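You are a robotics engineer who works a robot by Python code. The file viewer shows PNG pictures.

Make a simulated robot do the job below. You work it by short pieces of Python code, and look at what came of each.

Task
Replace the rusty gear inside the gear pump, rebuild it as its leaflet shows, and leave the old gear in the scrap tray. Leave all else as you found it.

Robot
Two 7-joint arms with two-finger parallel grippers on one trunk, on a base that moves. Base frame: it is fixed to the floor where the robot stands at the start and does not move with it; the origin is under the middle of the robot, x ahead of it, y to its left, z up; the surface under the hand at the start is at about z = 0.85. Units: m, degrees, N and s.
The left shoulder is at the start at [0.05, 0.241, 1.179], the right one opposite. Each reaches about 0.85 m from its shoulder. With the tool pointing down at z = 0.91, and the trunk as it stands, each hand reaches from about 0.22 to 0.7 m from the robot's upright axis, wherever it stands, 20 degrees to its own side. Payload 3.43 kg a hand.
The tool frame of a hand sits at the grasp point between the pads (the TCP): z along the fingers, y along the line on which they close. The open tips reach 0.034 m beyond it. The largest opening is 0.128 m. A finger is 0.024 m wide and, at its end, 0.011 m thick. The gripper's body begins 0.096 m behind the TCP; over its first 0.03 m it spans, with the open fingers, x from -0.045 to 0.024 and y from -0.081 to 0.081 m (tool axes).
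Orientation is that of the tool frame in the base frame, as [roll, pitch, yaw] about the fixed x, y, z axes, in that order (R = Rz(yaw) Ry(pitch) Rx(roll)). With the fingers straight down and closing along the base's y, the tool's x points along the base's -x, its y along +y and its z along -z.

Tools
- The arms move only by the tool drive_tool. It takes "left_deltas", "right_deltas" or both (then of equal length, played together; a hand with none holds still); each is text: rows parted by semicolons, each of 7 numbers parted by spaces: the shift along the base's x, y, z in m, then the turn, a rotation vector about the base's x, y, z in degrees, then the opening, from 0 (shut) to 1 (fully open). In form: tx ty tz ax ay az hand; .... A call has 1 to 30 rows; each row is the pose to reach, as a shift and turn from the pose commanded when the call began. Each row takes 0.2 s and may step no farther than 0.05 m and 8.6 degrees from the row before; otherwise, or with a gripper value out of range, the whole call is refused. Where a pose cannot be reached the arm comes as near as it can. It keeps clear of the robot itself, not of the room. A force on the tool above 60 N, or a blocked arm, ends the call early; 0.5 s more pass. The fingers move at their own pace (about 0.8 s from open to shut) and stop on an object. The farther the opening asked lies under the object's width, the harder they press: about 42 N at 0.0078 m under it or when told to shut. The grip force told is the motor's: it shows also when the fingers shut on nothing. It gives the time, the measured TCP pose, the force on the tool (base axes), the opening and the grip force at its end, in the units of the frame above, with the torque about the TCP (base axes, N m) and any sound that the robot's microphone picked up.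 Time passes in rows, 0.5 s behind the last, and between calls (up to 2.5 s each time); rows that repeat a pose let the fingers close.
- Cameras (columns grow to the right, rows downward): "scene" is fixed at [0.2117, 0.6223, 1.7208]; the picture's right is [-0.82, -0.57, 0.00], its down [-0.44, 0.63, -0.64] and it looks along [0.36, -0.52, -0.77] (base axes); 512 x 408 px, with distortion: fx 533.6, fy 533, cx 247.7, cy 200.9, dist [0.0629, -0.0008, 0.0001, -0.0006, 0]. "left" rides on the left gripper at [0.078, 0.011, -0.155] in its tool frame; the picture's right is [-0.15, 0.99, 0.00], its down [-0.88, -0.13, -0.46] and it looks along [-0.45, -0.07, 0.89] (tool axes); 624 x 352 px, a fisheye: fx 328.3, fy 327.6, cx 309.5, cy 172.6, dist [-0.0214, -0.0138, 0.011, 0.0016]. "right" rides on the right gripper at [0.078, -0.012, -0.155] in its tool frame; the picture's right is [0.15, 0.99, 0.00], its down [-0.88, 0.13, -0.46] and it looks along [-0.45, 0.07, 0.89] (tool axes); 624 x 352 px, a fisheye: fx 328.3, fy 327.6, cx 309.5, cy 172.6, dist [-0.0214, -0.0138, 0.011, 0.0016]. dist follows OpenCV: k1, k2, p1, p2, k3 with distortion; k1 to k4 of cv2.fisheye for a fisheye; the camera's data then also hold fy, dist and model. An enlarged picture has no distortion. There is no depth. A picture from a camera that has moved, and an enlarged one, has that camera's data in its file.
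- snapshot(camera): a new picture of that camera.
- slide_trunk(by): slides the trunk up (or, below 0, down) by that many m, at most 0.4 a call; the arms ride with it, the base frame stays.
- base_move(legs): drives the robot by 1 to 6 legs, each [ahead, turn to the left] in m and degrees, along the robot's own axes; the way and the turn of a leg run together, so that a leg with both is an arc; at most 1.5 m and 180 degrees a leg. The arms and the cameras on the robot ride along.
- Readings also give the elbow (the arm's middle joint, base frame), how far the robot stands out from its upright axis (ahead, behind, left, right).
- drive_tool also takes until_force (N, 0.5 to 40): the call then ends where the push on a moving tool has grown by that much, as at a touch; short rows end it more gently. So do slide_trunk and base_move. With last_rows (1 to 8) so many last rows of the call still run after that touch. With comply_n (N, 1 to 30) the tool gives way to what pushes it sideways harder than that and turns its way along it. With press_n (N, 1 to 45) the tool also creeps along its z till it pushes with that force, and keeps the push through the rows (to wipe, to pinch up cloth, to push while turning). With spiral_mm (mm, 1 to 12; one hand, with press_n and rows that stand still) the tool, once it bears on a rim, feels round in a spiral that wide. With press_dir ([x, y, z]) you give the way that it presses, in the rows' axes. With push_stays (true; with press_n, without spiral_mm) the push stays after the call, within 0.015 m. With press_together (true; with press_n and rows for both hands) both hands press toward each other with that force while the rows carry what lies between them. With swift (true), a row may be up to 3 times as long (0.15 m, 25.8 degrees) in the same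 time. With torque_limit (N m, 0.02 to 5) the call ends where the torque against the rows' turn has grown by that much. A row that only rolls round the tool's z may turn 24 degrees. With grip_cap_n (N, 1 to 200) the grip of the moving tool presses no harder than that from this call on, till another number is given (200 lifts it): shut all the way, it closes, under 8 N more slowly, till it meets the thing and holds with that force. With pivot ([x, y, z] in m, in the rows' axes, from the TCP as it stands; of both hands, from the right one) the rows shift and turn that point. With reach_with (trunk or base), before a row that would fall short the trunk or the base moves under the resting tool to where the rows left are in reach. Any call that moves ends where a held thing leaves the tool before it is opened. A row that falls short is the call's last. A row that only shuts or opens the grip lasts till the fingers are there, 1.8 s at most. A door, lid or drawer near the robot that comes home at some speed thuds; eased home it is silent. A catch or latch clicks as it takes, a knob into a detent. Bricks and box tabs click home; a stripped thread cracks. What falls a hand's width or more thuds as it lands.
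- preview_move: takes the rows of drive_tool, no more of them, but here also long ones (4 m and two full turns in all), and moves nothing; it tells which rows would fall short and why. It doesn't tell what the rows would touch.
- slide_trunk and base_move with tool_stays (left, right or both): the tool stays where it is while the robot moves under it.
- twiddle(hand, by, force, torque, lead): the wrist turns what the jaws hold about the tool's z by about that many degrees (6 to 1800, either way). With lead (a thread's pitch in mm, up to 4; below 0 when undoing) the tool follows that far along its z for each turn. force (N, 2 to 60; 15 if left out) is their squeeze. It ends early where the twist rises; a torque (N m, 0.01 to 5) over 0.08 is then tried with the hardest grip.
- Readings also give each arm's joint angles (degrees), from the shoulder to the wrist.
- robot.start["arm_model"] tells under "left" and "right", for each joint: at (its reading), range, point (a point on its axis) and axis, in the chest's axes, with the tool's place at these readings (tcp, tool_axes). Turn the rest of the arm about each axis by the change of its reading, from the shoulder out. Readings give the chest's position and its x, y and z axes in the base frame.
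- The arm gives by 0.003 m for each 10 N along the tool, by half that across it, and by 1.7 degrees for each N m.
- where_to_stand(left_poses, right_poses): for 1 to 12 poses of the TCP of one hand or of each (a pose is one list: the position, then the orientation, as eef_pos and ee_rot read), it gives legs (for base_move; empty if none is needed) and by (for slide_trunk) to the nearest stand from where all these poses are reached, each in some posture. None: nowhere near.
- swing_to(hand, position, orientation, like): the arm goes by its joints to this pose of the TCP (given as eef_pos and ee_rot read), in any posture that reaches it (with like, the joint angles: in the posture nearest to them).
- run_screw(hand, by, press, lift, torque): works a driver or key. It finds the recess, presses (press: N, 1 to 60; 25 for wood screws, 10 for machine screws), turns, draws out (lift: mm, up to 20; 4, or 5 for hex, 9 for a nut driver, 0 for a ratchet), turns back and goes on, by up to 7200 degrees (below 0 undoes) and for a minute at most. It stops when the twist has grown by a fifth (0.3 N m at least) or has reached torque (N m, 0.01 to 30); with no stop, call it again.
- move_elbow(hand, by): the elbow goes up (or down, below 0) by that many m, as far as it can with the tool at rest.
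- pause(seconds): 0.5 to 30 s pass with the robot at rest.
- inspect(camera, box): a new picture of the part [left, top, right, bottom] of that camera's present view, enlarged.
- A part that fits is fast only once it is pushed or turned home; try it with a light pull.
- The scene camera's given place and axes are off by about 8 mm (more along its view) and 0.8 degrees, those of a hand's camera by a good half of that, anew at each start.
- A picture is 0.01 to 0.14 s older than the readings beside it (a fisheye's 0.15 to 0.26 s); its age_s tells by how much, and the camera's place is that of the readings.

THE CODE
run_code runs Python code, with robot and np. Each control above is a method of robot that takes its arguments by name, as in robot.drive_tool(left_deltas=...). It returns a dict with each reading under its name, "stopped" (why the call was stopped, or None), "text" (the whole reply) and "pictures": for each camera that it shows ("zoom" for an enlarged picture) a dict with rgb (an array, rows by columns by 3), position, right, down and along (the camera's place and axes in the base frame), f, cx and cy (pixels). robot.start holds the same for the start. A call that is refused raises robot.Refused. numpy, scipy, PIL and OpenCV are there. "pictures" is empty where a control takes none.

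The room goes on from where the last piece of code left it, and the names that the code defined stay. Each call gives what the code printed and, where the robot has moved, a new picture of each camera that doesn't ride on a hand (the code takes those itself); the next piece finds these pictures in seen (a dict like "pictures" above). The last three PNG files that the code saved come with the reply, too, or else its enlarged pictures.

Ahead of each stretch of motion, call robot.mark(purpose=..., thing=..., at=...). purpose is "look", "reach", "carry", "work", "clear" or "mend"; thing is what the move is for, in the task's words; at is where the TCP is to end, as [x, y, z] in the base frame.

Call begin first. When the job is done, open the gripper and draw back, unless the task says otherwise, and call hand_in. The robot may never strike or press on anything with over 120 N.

Request:
begin()

```text
The code runs in /workdir/runs/start0.
clock: 0.0
left_eef_pos: [0.202, 0.3133, 1.1949]
left_ee_rot: [180.0, 0.0, -179.9]
left_wrist_force: [0.8, 0.0, -0.2]
left_wrist_torque: [-0.03, 0.06, 0.0]
left_finger_gap: 0.1281
left_grip_force: 0.0
left_joint angles: [23.2, 116.1, 27.2, 128.1, -35.8, 108.9, -131.2]
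left_elbow: [0.0094, 0.5145, 1.3192]
right_eef_pos: [0.3668, 0.0662, 1.1119]
right_ee_rot: [-180.0, -0.2, 179.9]
right_wrist_force: [-0.7, 0.0, 0.4]
right_wrist_torque: [0.02, -0.01, -0.01]
right_finger_gap: 0.1281
right_grip_force: 0.1
right_joint angles: [111.4, 1.3, -82.3, 86.2, -68.9, 99.0, -91.9]
right_elbow: [0.3391, -0.2288, 1.2946]
trunk travel left (down, up): [-0.35, 0.051]
robot x, y, heading: [0.0016, 0.0003, -0.4]
stands out: [0.415, 0.28, 0.589, 0.294]
chest position: [-0.0003, 0.0009, 1.1786]
chest axes: [[1.0, 0.0, 0.0], [0.0, 1.0, 0.0], [0.0, 0.0, 1.0]]
at 0 s; pictures: scene
```

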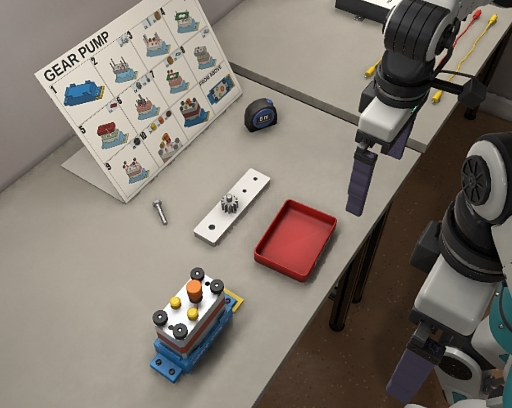

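```python
from PIL import Image
import cv2
def save(p,name,scale=1):
    a=p['rgb'] if isinstance(p,dict) else p
    im=Image.fromarray(np.asarray(a).astype(np.uint8))
    if scale!=1: im=im.resize((int(im.width*scale),int(im.height*scale)),Image.LANCZOS)
    im.save(name)
print(robot.start.keys())
r=robot.inspect(camera='scene',box=[25,0,255,210]); print(r['text']); save(r['pictures']['zoom'],'a.png')
print({k:(v if k!='rgb' else v.shape) for k,v in r['pictures']['zoom'].items()})
r=robot.inspect(camera='scene',box=[135,255,265,395]); save(r['pictures']['zoom'],'b.png')
r=robot.inspect(camera='scene',box=[140,150,350,300]); save(r['pictures']['zoom'],'c.png')
print(robot.start['arm_model'])
```

```text
dict_keys(['stopped', 'text', 'clock', 'left_eef_pos', 'left_ee_rot', 'left_wrist_force', 'left_wrist_torque', 'left_finger_gap', 'left_grip_force', 'left_joint angles', 'left_elbow', 'right_eef_pos', 'right_ee_rot', 'right_wrist_force', 'right_wrist_torque', 'right_finger_gap', 'right_grip_force', 'right_joint angles', 'right_elbow', 'trunk travel left (down, up)', 'robot x, y, heading', 'stands out', 'chest position', 'chest axes', 'pictures', 'arm_model'])
1.96 times; it has an f, cx and cy of its own
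{'position': array([0.2117, 0.6223, 1.7208]), 'right': array([-0.823, -0.568,  0.   ]), 'down': array([-0.4377,  0.6343, -0.6373]), 'along': array([ 0.362 , -0.5245, -0.7706]), 'f': 1048.5, 'cx': 465.1, 'cy': 391.7, 'age_s': 0.103, 'rgb': (410, 512, 3)}
{'left': {'at': [23.22, 116.11, 27.2, 128.08, -35.81, 108.87, -131.17], 'range': [[-66.0, 170.0], [-23.0, 147.0], [-147.0, 147.0], [2.0, 144.0], [-164.0, 164.0], [-115.0, 115.0], [-172.0, 172.0]], 'point': [[0.05, 0.1767, 0.0], [0.05, 0.2411, 0.0], [0.0339, 0.3247, 0.0376], [0.0093, 0.5155, 0.1399], [0.0745, 0.4588, 0.1863], [0.2016, 0.3135, 0.2523], [0.2016, 0.3135, 0.1973]], 'axis': [[0.0, -1.0, 0.0], [0.919, 0.0, 0.3943], [0.1735, -0.8979, -0.4044], [0.735, 0.3914, -0.5537], [-0.623, 0.7122, -0.3236], [0.7527, 0.6584, -0.0001], [0.0, 0.0001, 1.0]], 'slides': [False, False, False, False, False, False, False], 'tcp': [0.2016, 0.3135, 0.0163], 'tool_axes': [[-1.0, -0.0001, 0.0], [-0.0001, 1.0, -0.0001], [0.0, -0.0001, -1.0]]}, 'right': {'at': [111.39, 1.27, -82.29, 86.21, -68.93, 99.0, -91.93], 'range': [[-66.0, 170.0], [-23.0, 147.0], [-147.0, 147.0], [2.0, 144.0], [-164.0, 164.0], [-115.0, 115.0], [-172.0, 172.0]], 'point': [[0.05, -0.1768, 0.0], [0.05, -0.2412, 0.0], [0.1366, -0.2432, 0.0339], [0.338, -0.2282, 0.1157], [0.3598, -0.1352, 0.1378], [0.3665, 0.0662, 0.1698], [0.3665, 0.0662, 0.1148]], 'axis': [[0.0, -1.0, 0.0], [0.3647, 0.0, -0.9311], [0.9309, -0.0221, 0.3646], [-0.3642, -0.1342, 0.9216], [0.0331, 0.9871, 0.1568], [-0.9994, 0.0335, 0.0001], [-0.0001, 0.0004, -1.0]], 'slides': [False, False, False, False, False, False, False], 'tcp': [0.3665, 0.0663, -0.0662], 'tool_axes': [[-1.0, -0.0002, 0.0001], [-0.0002, 1.0, 0.0004], [-0.0001, 0.0004, -1.0]]}}
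at 0 s; pictures: a.png, b.png, c.png
```

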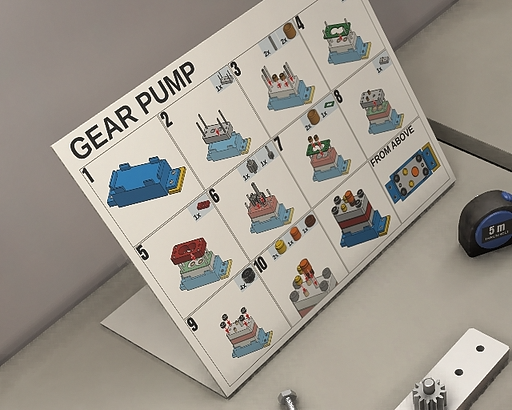

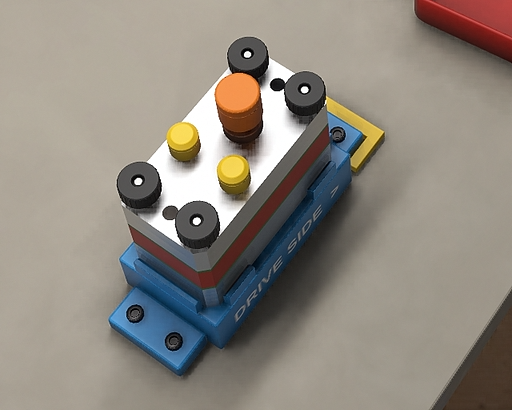

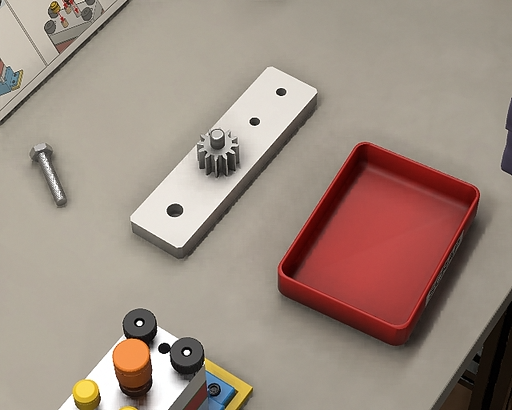

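```python
def zoom(cam,box,name,scale=1):
    r=robot.inspect(camera=cam,box=box); p=r['pictures']['zoom']; save(p,name,scale); return p
zoom('scene',[45,55,135,127],'a.png',2)
zoom('scene',[105,10,195,82],'b.png',2)
zoom('scene',[160,0,245,70],'c.png',2)
```

```text
at 0 s; pictures: a.png, b.png, c.png
```

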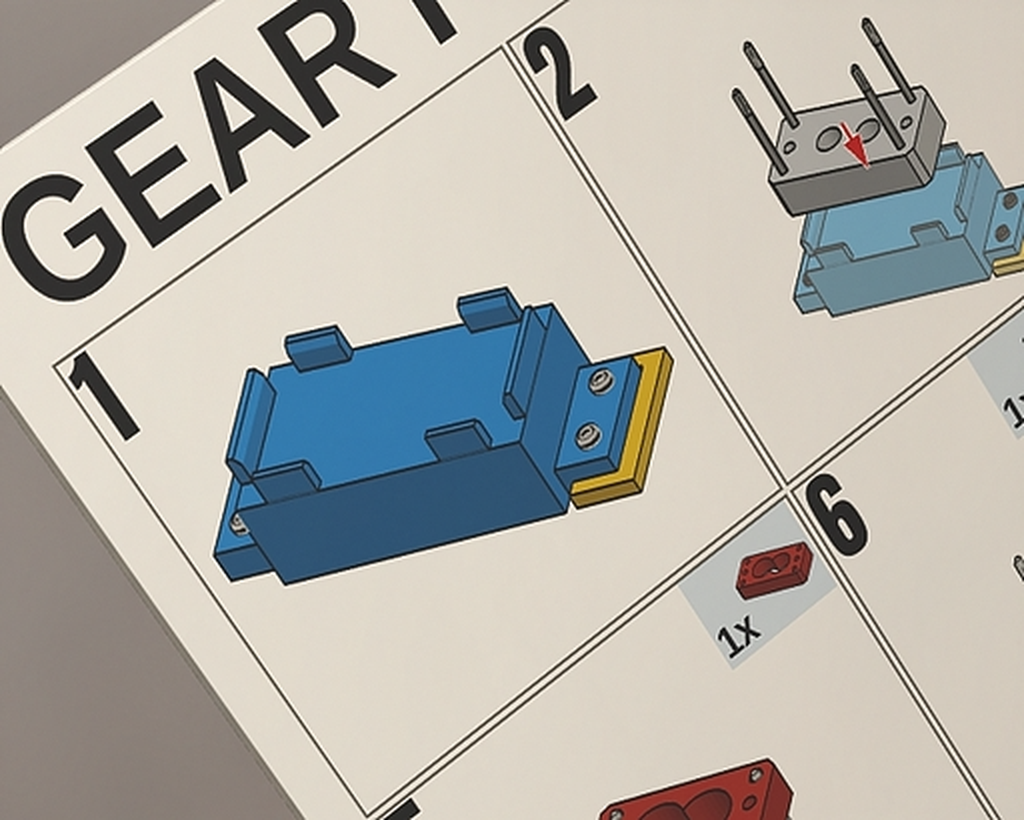

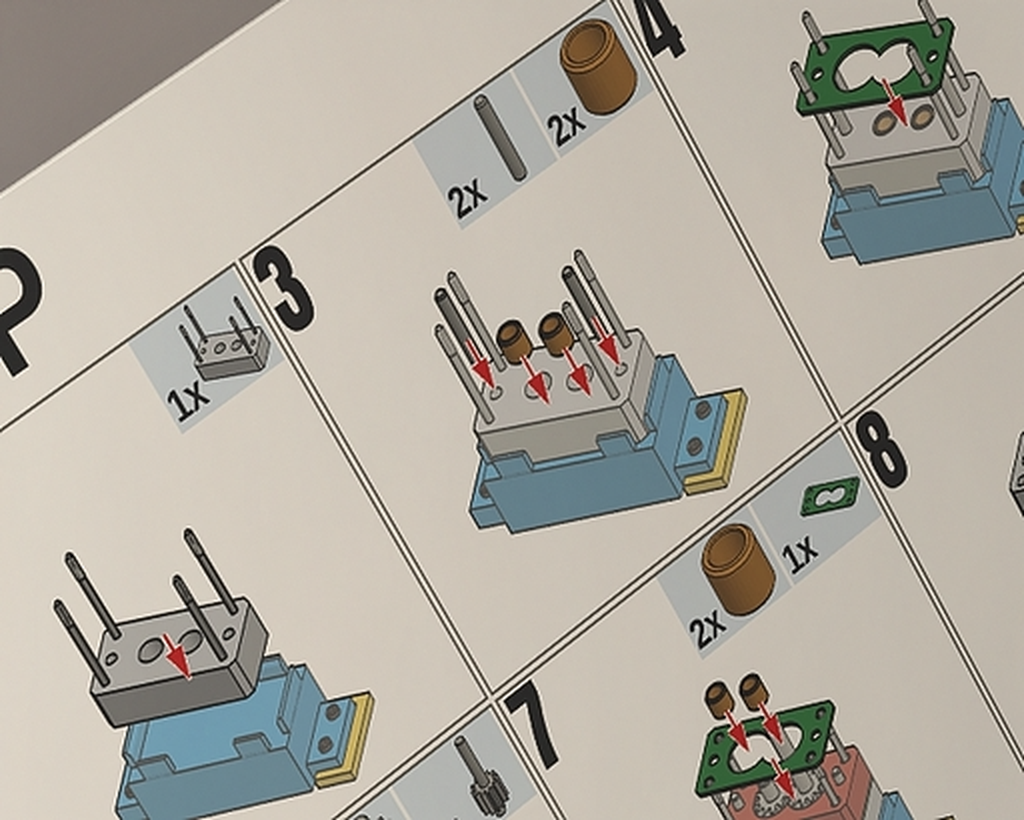

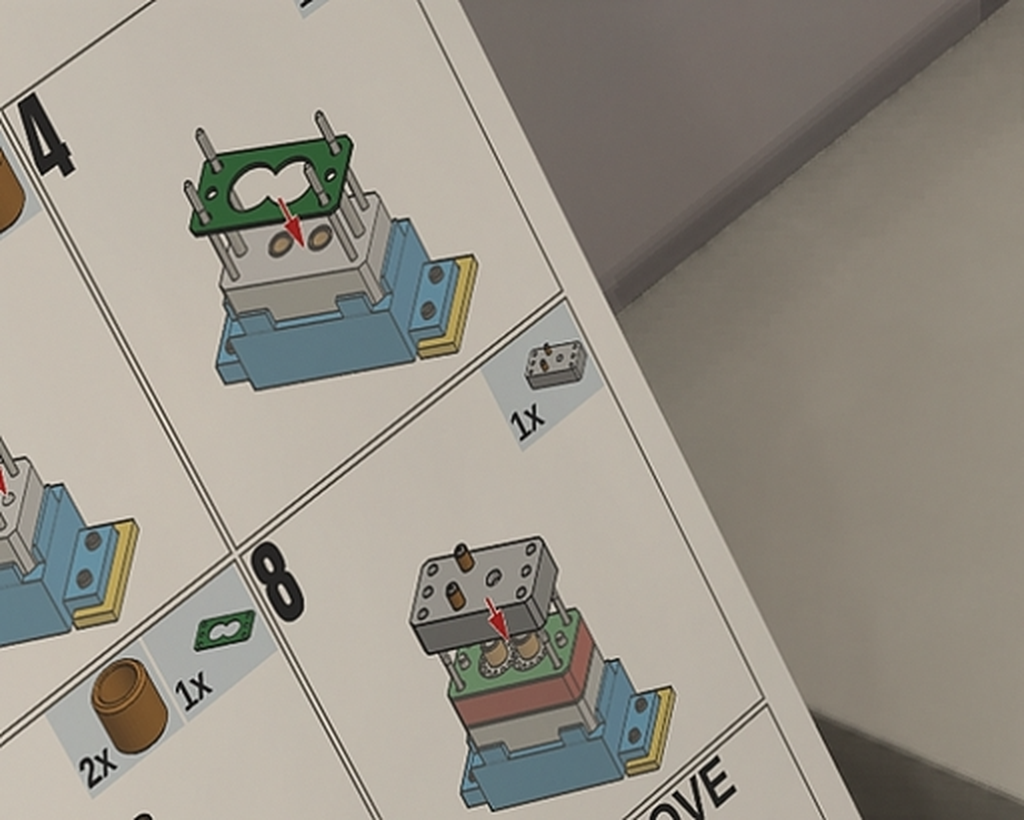

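```python
zoom('scene',[85,85,170,153],'a.png',2)
zoom('scene',[105,120,195,195],'b.png',2)
zoom('scene',[155,55,245,130],'c.png',2)
```

```text
at 0 s; pictures: a.png, b.png, c.png
```

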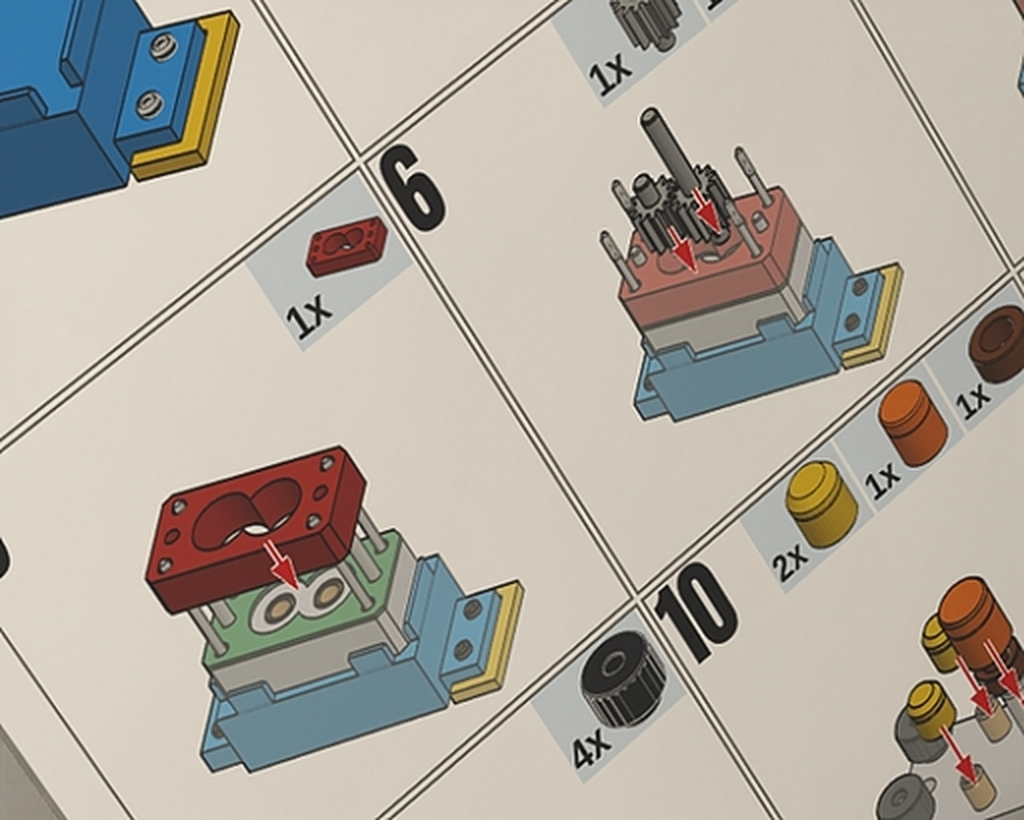

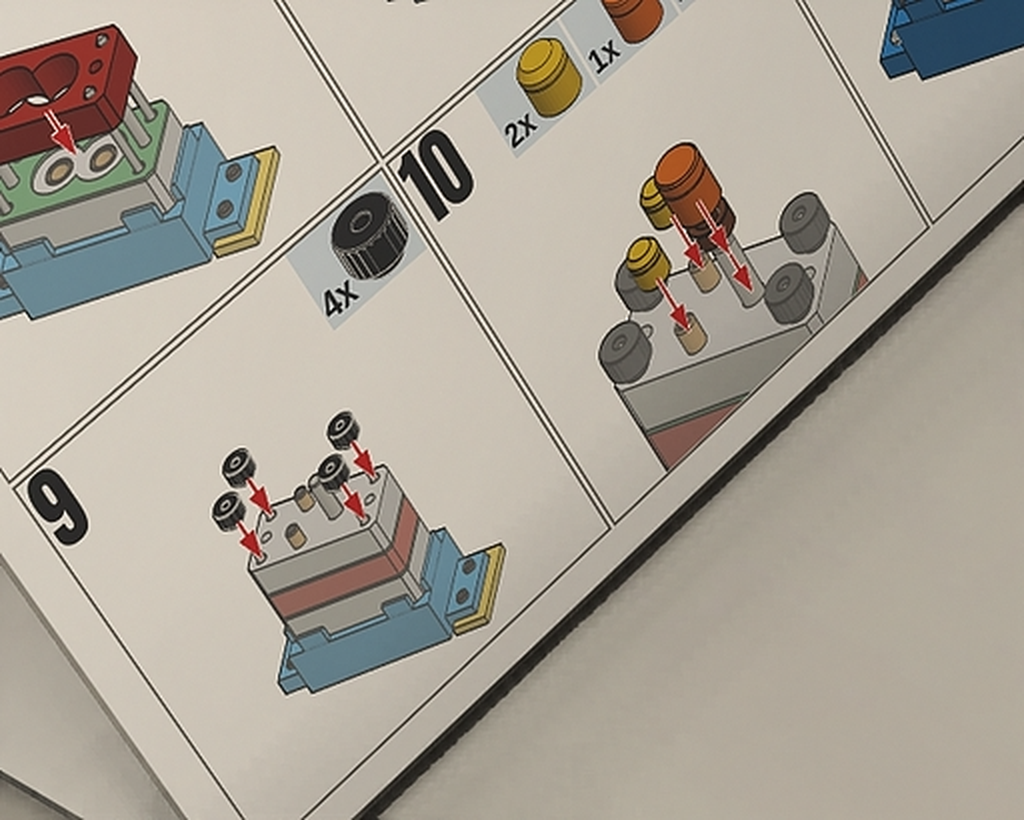

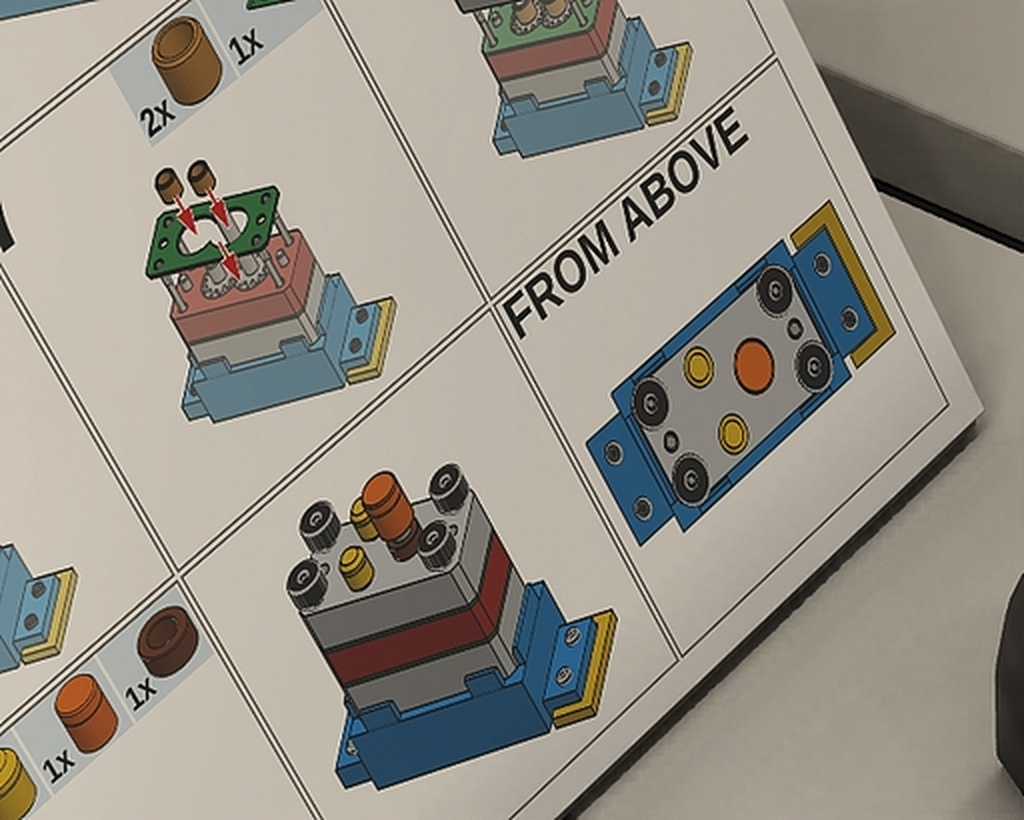

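```python
pA=zoom('scene',[148,262,233,347],'a.png',2)
pB=zoom('scene',[190,165,275,250],'b.png',2)
pC=zoom('scene',[148,305,248,390],'c.png',2)
for p in (pA,pB,pC): print({k:(v if k!='rgb' else v.shape) for k,v in p.items()})
```

```text
{'position': array([0.2117, 0.6223, 1.7208]), 'right': array([-0.823, -0.568,  0.   ]), 'down': array([-0.4377,  0.6343, -0.6373]), 'along': array([ 0.362 , -0.5245, -0.7706]), 'f': 2583.3, 'cx': 531.9, 'cy': -295.3, 'age_s': 0.103, 'rgb': (410, 512, 3)}
{'position': array([0.2117, 0.6223, 1.7208]), 'right': array([-0.823, -0.568,  0.   ]), 'down': array([-0.4377,  0.6343, -0.6373]), 'along': array([ 0.362 , -0.5245, -0.7706]), 'f': 2568.4, 'cx': 328.9, 'cy': 173.0, 'age_s': 0.103, 'rgb': (410, 512, 3)}
{'position': array([0.2117, 0.6223, 1.7208]), 'right': array([-0.823, -0.568,  0.   ]), 'down': array([-0.4377,  0.6343, -0.6373]), 'along': array([ 0.362 , -0.5245, -0.7706]), 'f': 2598.4, 'cx': 496.7, 'cy': -505.2, 'age_s': 0.103, 'rgb': (410, 512, 3)}
at 0 s; pictures: a.png, b.png, c.png
```

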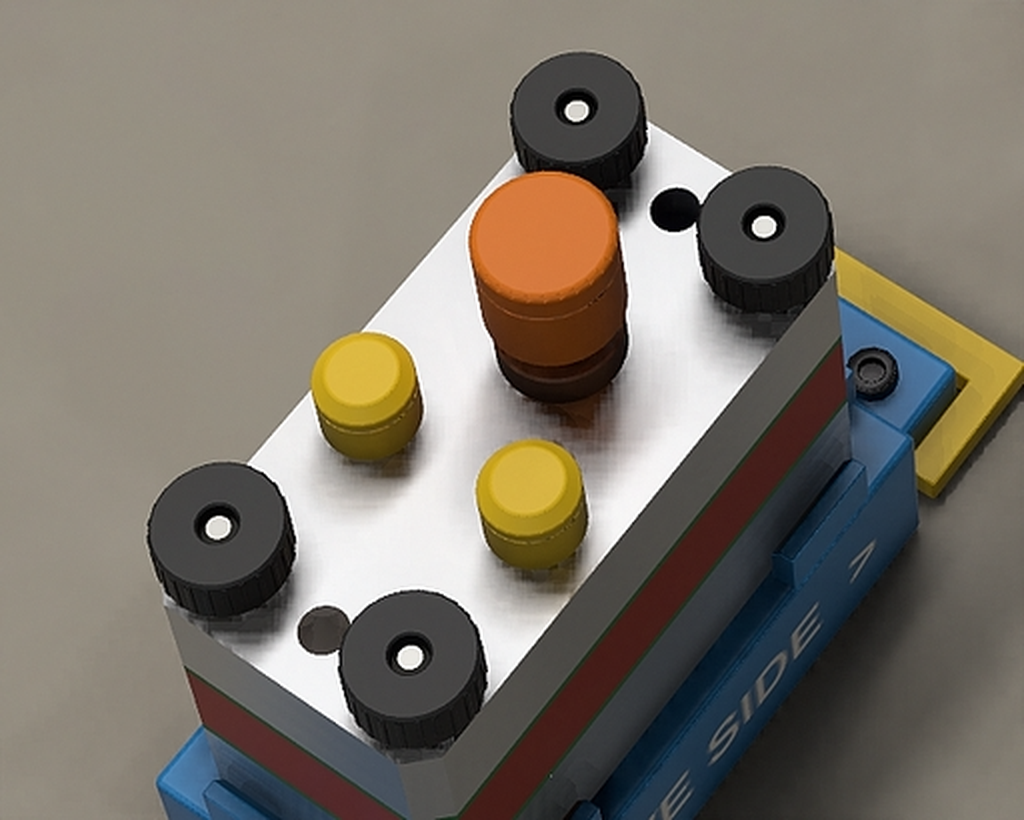

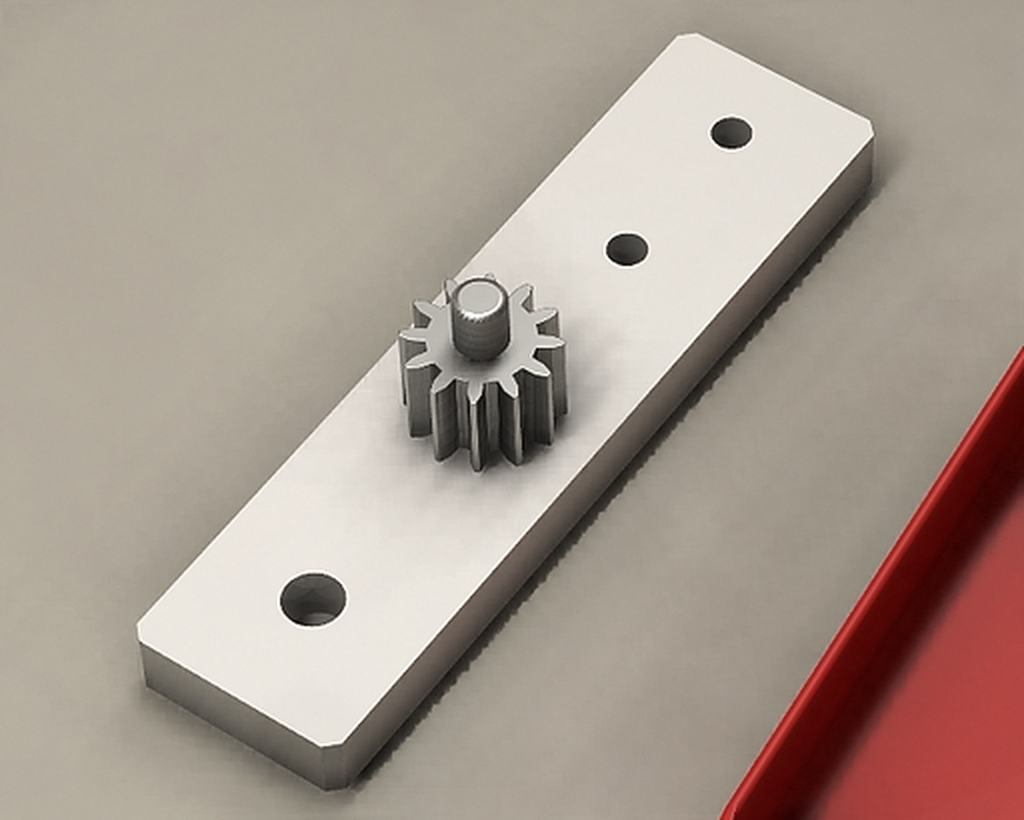

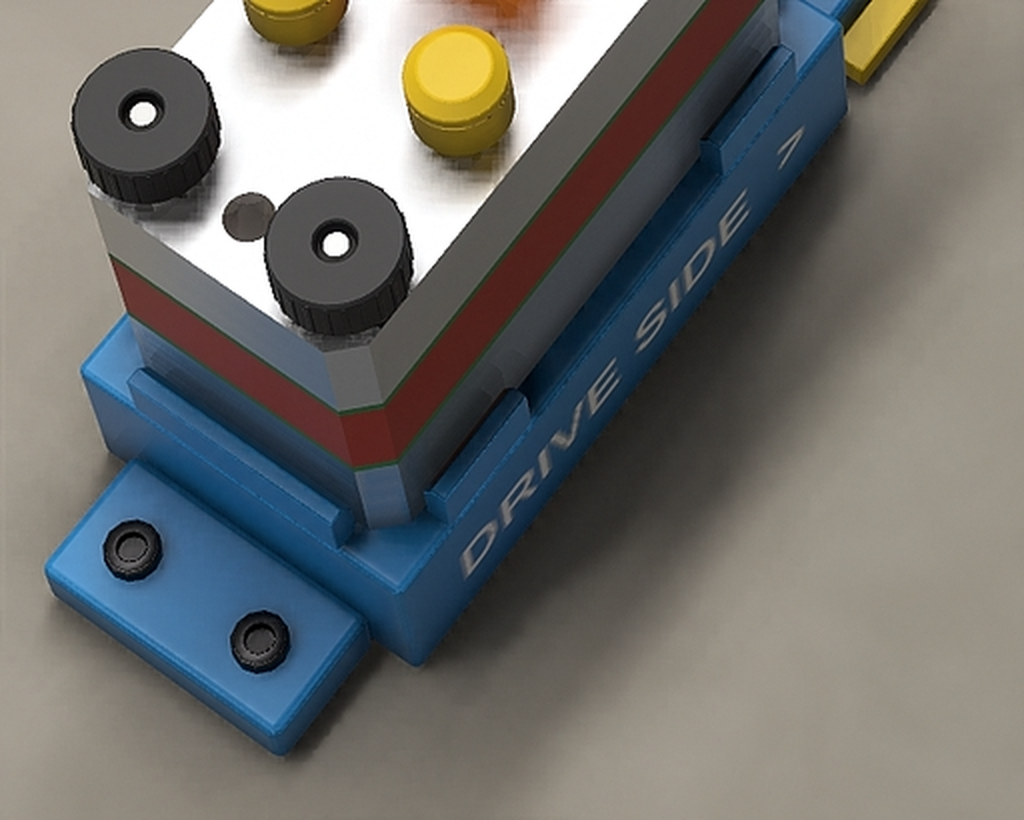

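```python
from scipy.spatial.transform import Rotation as Rot
def ray(p,u,v):
    if 'dist' in p and p.get('dist') is not None:
        K=np.array([[p['f'],0,p['cx']],[0,p.get('fy',p['f']),p['cy']],[0,0,1.]])
        pt=np.array([[[u,v]]],float)
        if 'fish' in str(p.get('model','')):
            x,y=cv2.fisheye.undistortPoints(pt,K,np.array(p['dist'],float))[0,0]
        else:
            x,y=cv2.undistortPoints(pt,K,np.array(p['dist'],float))[0,0]
    else:
        x=(u-p['cx'])/p['f']; y=(v-p['cy'])/p['f']
    d=x*np.array(p['right'])+y*np.array(p['down'])+np.array(p['along'])
    return np.array(p['position']),d/np.linalg.norm(d)
def onz(p,u,v,z,s=1):
    if s!=1: u=(u+.5)/s-.5; v=(v+.5)/s-.5
    o,d=ray(p,u,v); return o+d*(z-o[2])/d[2]
def proj(p,X):
    X=np.array(X,float)-np.array(p['position'])
    x=X@np.array(p['right']);y=X@np.array(p['down']);z=X@np.array(p['along'])
    if 'dist' in p and p.get('dist') is not None:
        K=np.array([[p['f'],0,p['cx']],[0,p.get('fy',p['f']),p['cy']],[0,0,1.]])
        if 'fish' in str(p.get('model','')):
            return cv2.fisheye.distortPoints(np.array([[[x/z,y/z]]]),K,np.array(p['dist'],float))[0,0]
        return cv2.projectPoints(np.array([[x,y,z]]),np.zeros(3),np.zeros(3),K,np.array(p['dist'],float))[0][0,0]
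    return np.array([p['cx']+p['f']*x/z,p['cy']+p['f']*y/z])
np.set_printoptions(precision=4,suppress=True,linewidth=160)
L0=robot.snapshot(camera='left')['pictures']['left']; R0=robot.snapshot(camera='right')['pictures']['right']
S0=robot.snapshot(camera='scene')['pictures']['scene']
save(L0,'a.png',2);save(R0,'b.png',2);save(S0,'c.png',2)
for p in (L0,R0,S0): print({k:(v if k!='rgb' else v.shape) for k,v in p.items()})
for n,(u,v) in dict(nutA=(576,110),nutB=(763,227),nutC=(218,527),nutD=(410,657)).items():
    print(n,[onz(pA,u,v,z,2) for z in (0.94,0.96)])
print('plate',[onz(pB,u,v,0.865,2) for u,v in [(313,600),(481,410),(627,249),(731,132)]])
print('base',[onz(pC,u,v,0.85,2) for u,v in [(283,757),(418,667),(848,113)]])
print('tray',[onz(S0,u,v,0.87) for u,v in [(289,199),(337,219),(305,275),(254,255)]])
print('bolt',onz(S0,160,211,0.855),'tape',onz(S0,260,120,0.86))
print('edge',[onz(S0,u,v,0.85) for u,v in [(255,405),(419,153),(240,78)]])
print('leaflet',[onz(S0,u,v,0.85) for u,v in [(127,203),(243,92),(62,165)]])
```

```text
{'position': array([0.1245, 0.3253, 1.351 ]), 'right': array([ 0.1464,  0.9892, -0.0003]), 'down': array([ 0.8807, -0.1301,  0.4554]), 'along': array([ 0.4505, -0.0669, -0.8903]), 'f': 328.3, 'cx': 309.5, 'cy': 172.6, 'fy': 327.6, 'dist': array([-0.0214, -0.0138,  0.011 ,  0.0016]), 'model': 'fisheye', 'age_s': 0.22, 'rgb': (352, 624, 3)}
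{'position': array([0.289 , 0.0544, 1.2685]), 'right': array([-0.1459,  0.9893,  0.002 ]), 'down': array([0.8804, 0.1289, 0.4562]), 'along': array([ 0.4511,  0.0684, -0.8898]), 'f': 328.3, 'cx': 309.5, 'cy': 172.6, 'fy': 327.6, 'dist': array([-0.0214, -0.0138,  0.011 ,  0.0016]), 'model': 'fisheye', 'age_s': 0.202, 'rgb': (352, 624, 3)}
{'position': array([0.2117, 0.6223, 1.7208]), 'right': array([-0.823, -0.568,  0.   ]), 'down': array([-0.4377,  0.6343, -0.6373]), 'along': array([ 0.362 , -0.5245, -0.7706]), 'f': 533.6, 'cx': 247.7, 'cy': 200.9, 'fy': 533.0, 'dist': array([ 0.0629, -0.0008,  0.0001, -0.0006,  0.    ]), 'model': 'radial', 'age_s': 0.103, 'rgb': (408, 512, 3)}
nutA [array([0.5584, 0.2716, 0.94  ]), array([0.5495, 0.2806, 0.96  ])]
nutB [array([0.517 , 0.2719, 0.94  ]), array([0.5092, 0.2809, 0.96  ])]
nutC [array([0.5574, 0.3693, 0.94  ]), array([0.5485, 0.3758, 0.96  ])]
nutD [array([0.5163, 0.3694, 0.94  ]), array([0.5085, 0.3758, 0.96  ])]
plate [array([0.6339, 0.1368, 0.865 ]), array([0.6349, 0.0759, 0.865 ]), array([0.6352, 0.0208, 0.865 ]), array([ 0.6357, -0.0207,  0.865 ])]
base [array([0.499 , 0.4184, 0.85  ]), array([0.49  , 0.3932, 0.85  ]), array([0.4902, 0.2661, 0.85  ])]
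tray [array([ 0.5438, -0.0097,  0.87  ]), array([ 0.4368, -0.0198,  0.87  ]), array([0.4227, 0.1297, 0.87  ]), array([0.5253, 0.1467, 0.87  ])]
bolt [0.7523 0.1584 0.855 ] tape [ 0.7345 -0.1871  0.86  ]
edge [array([0.3705, 0.3715, 0.85  ]), array([ 0.3807, -0.3079,  0.85  ]), array([ 0.8736, -0.3015,  0.85  ])]
leaflet [array([0.8265, 0.1785, 0.85  ]), array([ 0.8347, -0.2595,  0.85  ]), array([1.0194, 0.1787, 0.85  ])]
at 0 s; pictures: a.png, b.png, c.png
```

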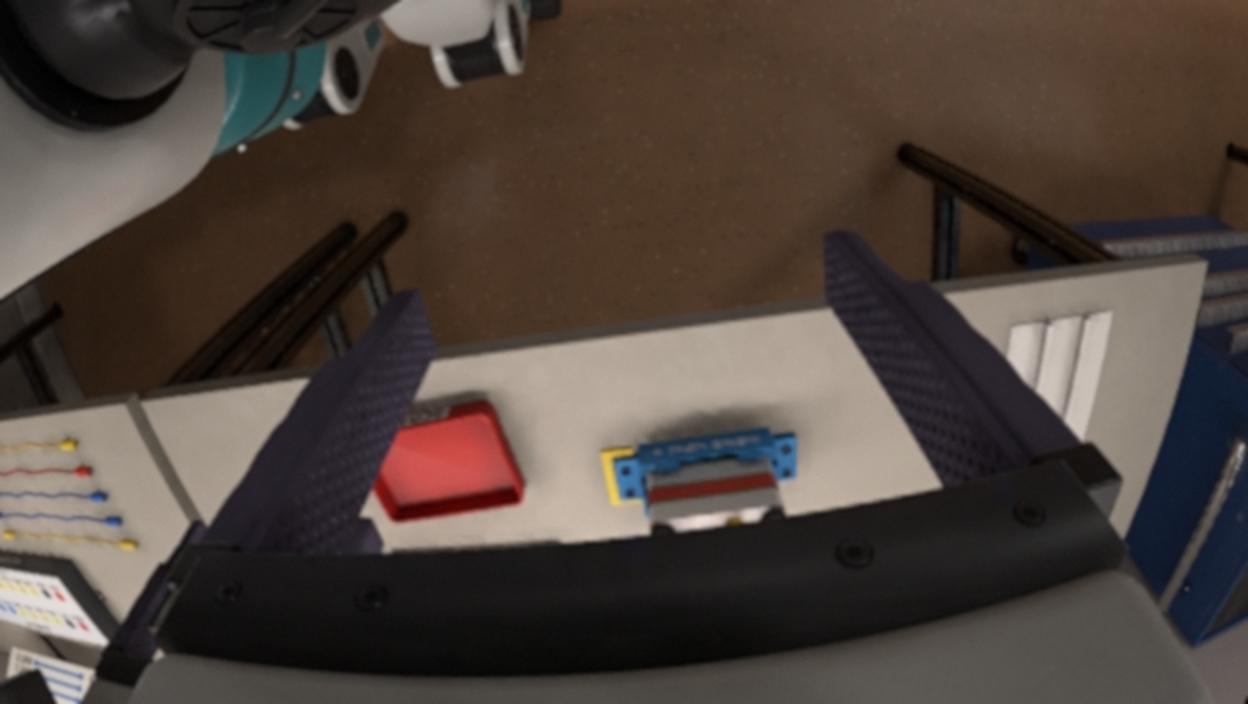

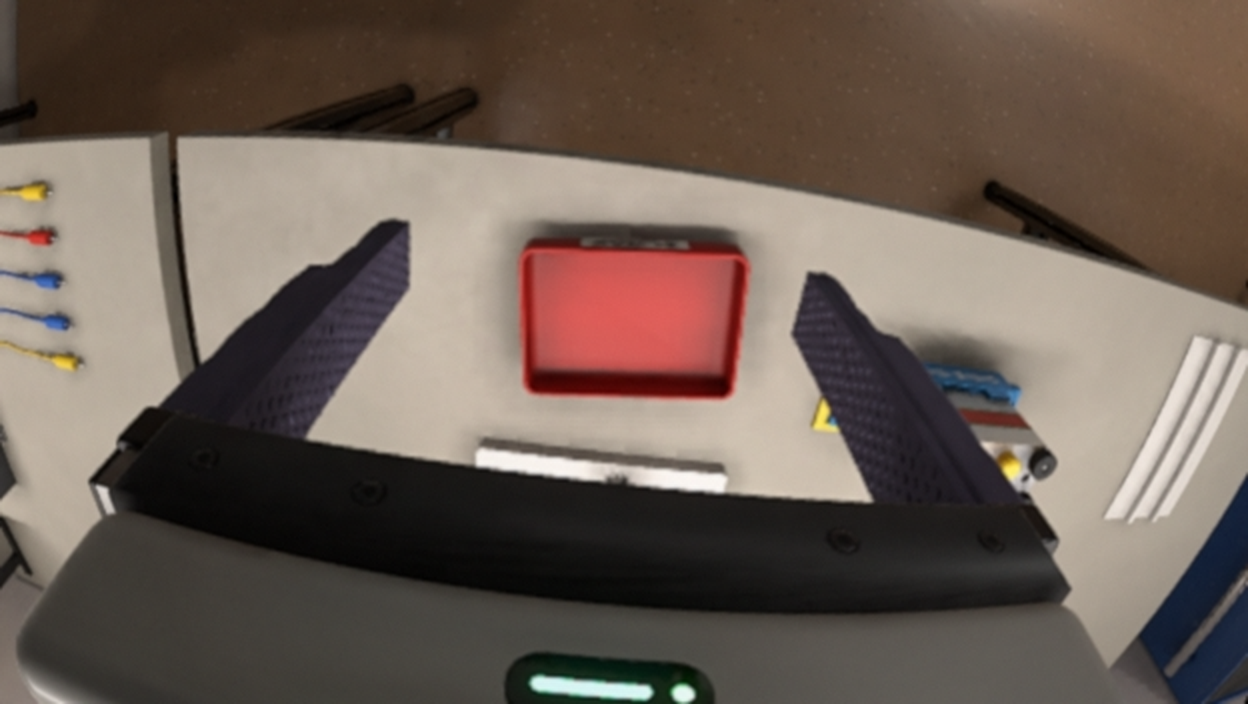

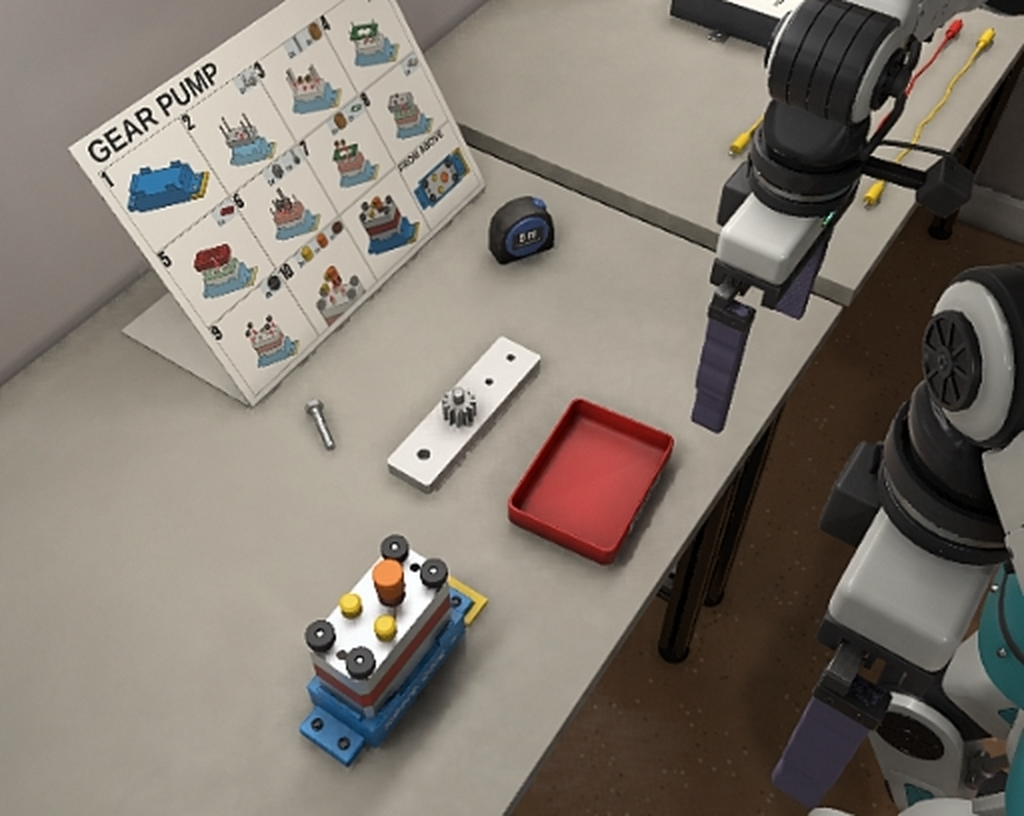

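```python
pR1=zoom('right',[520,150,624,280],'a.png',1.5)
pR2=zoom('right',[245,95,390,210],'b.png',1.5)
pL1=zoom('left',[290,190,410,280],'c.png',2)
print([onz(R0,u,v,0.85,2) for u,v in [(1195,338),(1105,518),(1160,520)]])
print([onz(L0,u,v,0.85,2) for u,v in [(1012,325),(1110,313),(1205,262)]])
print({k:(v if k!='rgb' else v.shape) for k,v in pL1.items()})
```

```text
[array([0.4081, 0.6614, 0.85  ]), array([0.6396, 0.6656, 0.85  ]), array([0.6458, 0.7898, 0.85  ])]
[array([0.4113, 0.6675, 0.85  ]), array([0.4152, 0.8043, 0.85  ]), array([0.3694, 0.9634, 0.85  ])]
{'position': array([0.1245, 0.3253, 1.351 ]), 'right': array([ 0.1464,  0.9892, -0.0003]), 'down': array([ 0.8807, -0.1301,  0.4554]), 'along': array([ 0.4505, -0.0669, -0.8903]), 'f': 1592.6, 'cx': 98.0, 'cy': -12.3, 'age_s': 0.22, 'rgb': (624, 624, 3)}
at 0 s; pictures: a.png, b.png, c.png
```

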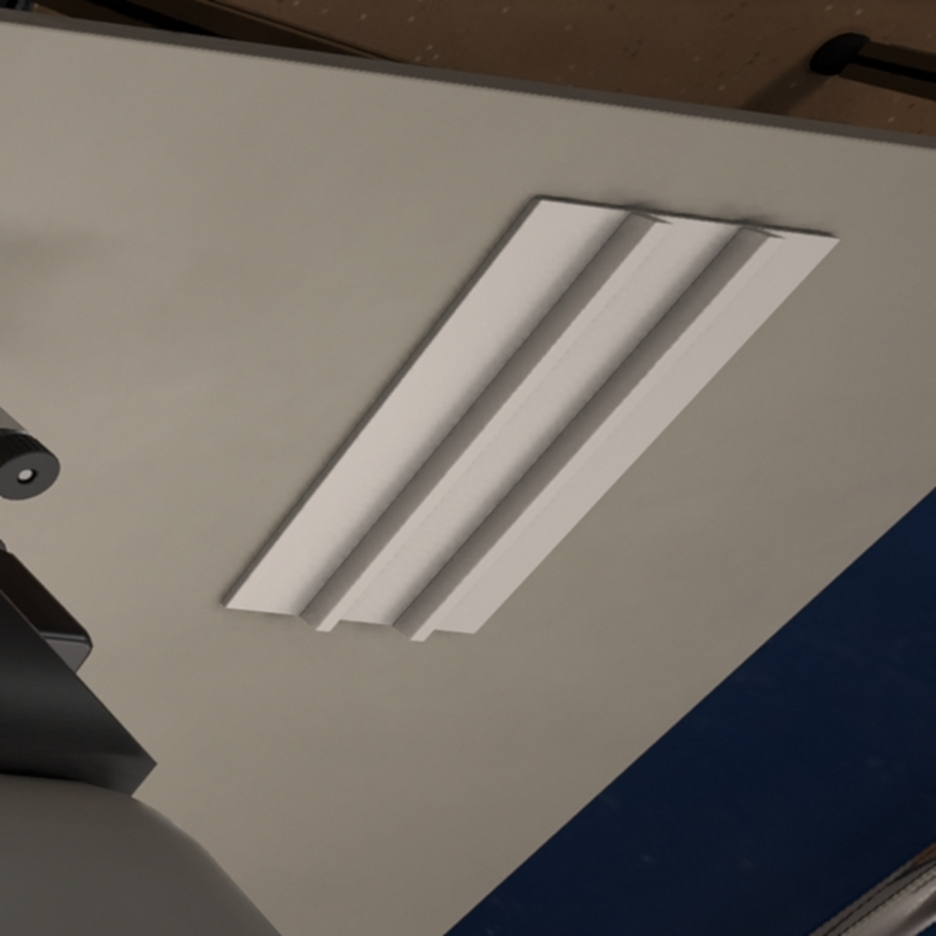

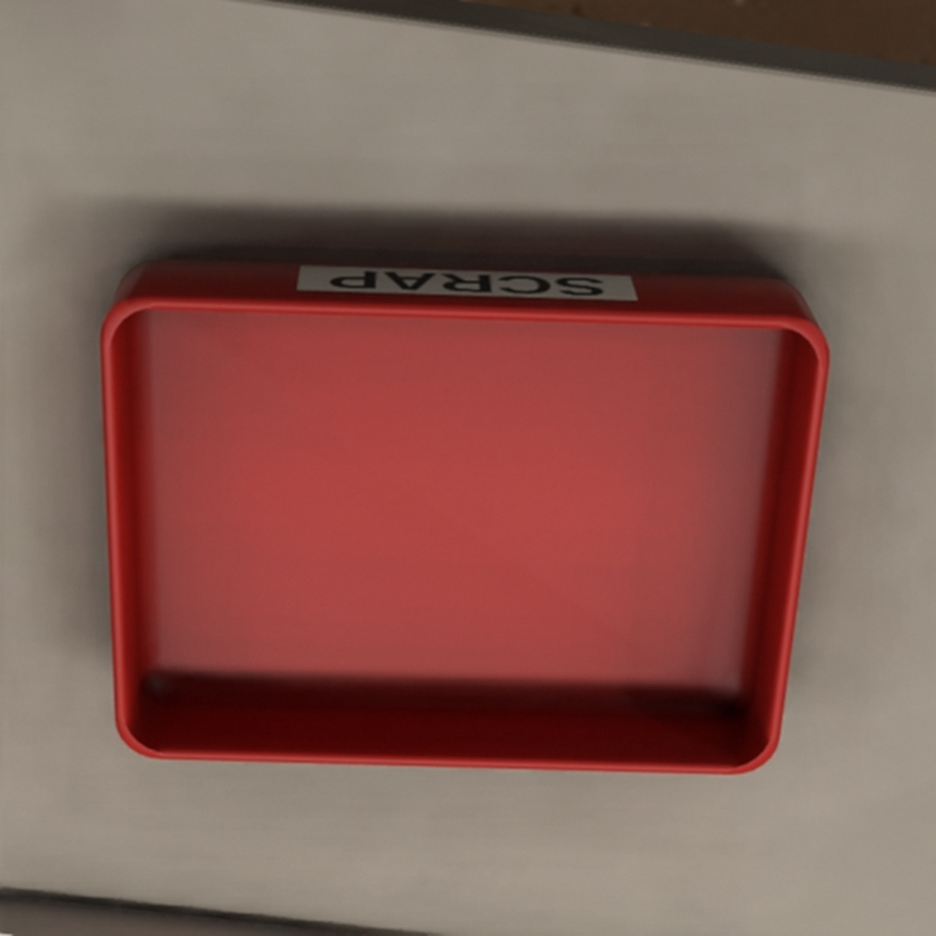

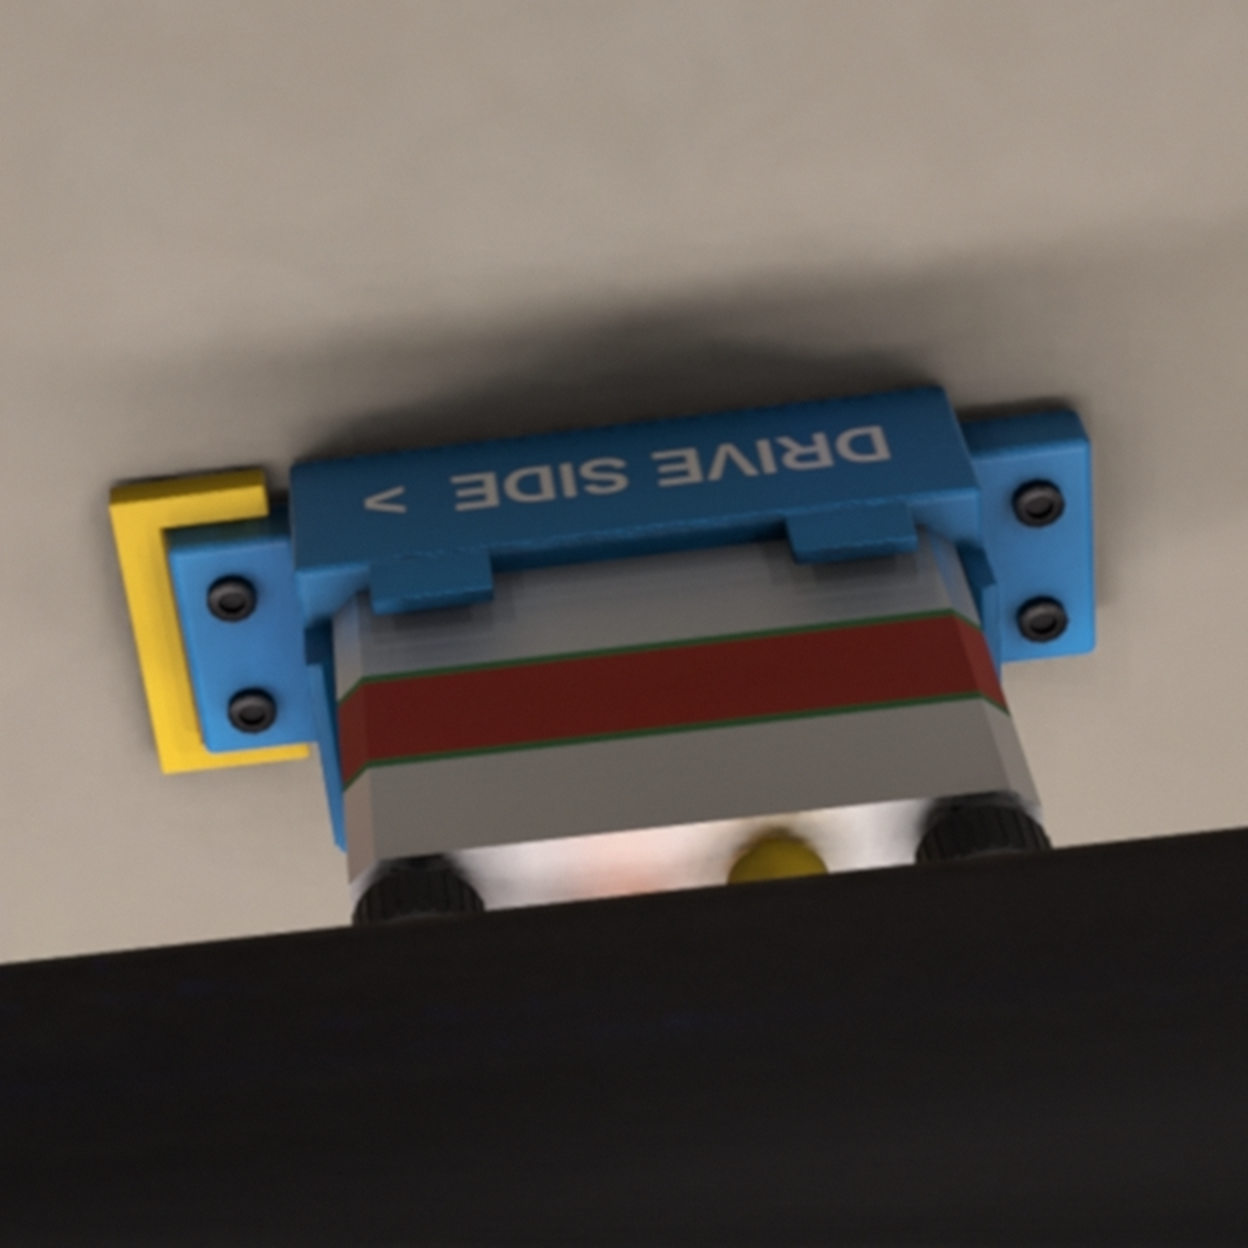

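```python
pF1=zoom('scene',[320,135,405,225],'a.png',2)
pF2=zoom('scene',[370,320,460,408],'b.png',2)
pF3=zoom('left',[400,100,510,210],'c.png',1.5)
# triangulate stand screws between scene and left cam
def tri(obs):
    A=np.zeros((3,3));b=np.zeros(3)
    rs=[]
    for p,u,v,s in obs:
        o,d=ray(p,(u+.5)/s-.5,(v+.5)/s-.5); M=np.eye(3)-np.outer(d,d); A+=M;b+=M@o; rs.append((o,M))
    X=np.linalg.solve(A,b)
    return X,[round(float(np.linalg.norm(M@(X-o))),5) for o,M in rs]
print(tri([(pC,260,640,2),(pL1,1040,505,2)]))
print(tri([(pC,132,548,2),(pL1,1043,621,2)]))
print(tri([(pA,873,370,2),(pL1,232,600,2)]))
print(tri([(pC,372,345,2),(pL1,1010,790,2)]))
print(tri([(pA,410,657,2),(pR1,25,474,1.5)]))
```

```text
(array([0.4962, 0.4198, 0.8852]), [0.0085, 0.0085])
(array([0.5244, 0.4198, 0.8836]), [0.00882, 0.00882])
(array([0.496 , 0.2703, 0.8871]), [0.01064, 0.01064])
(array([0.4829, 0.3956, 0.9708]), [0.00802, 0.00802])
(array([0.4967, 0.3823, 0.974 ]), [0.00595, 0.00595])
at 0 s; pictures: a.png, b.png, c.png
```

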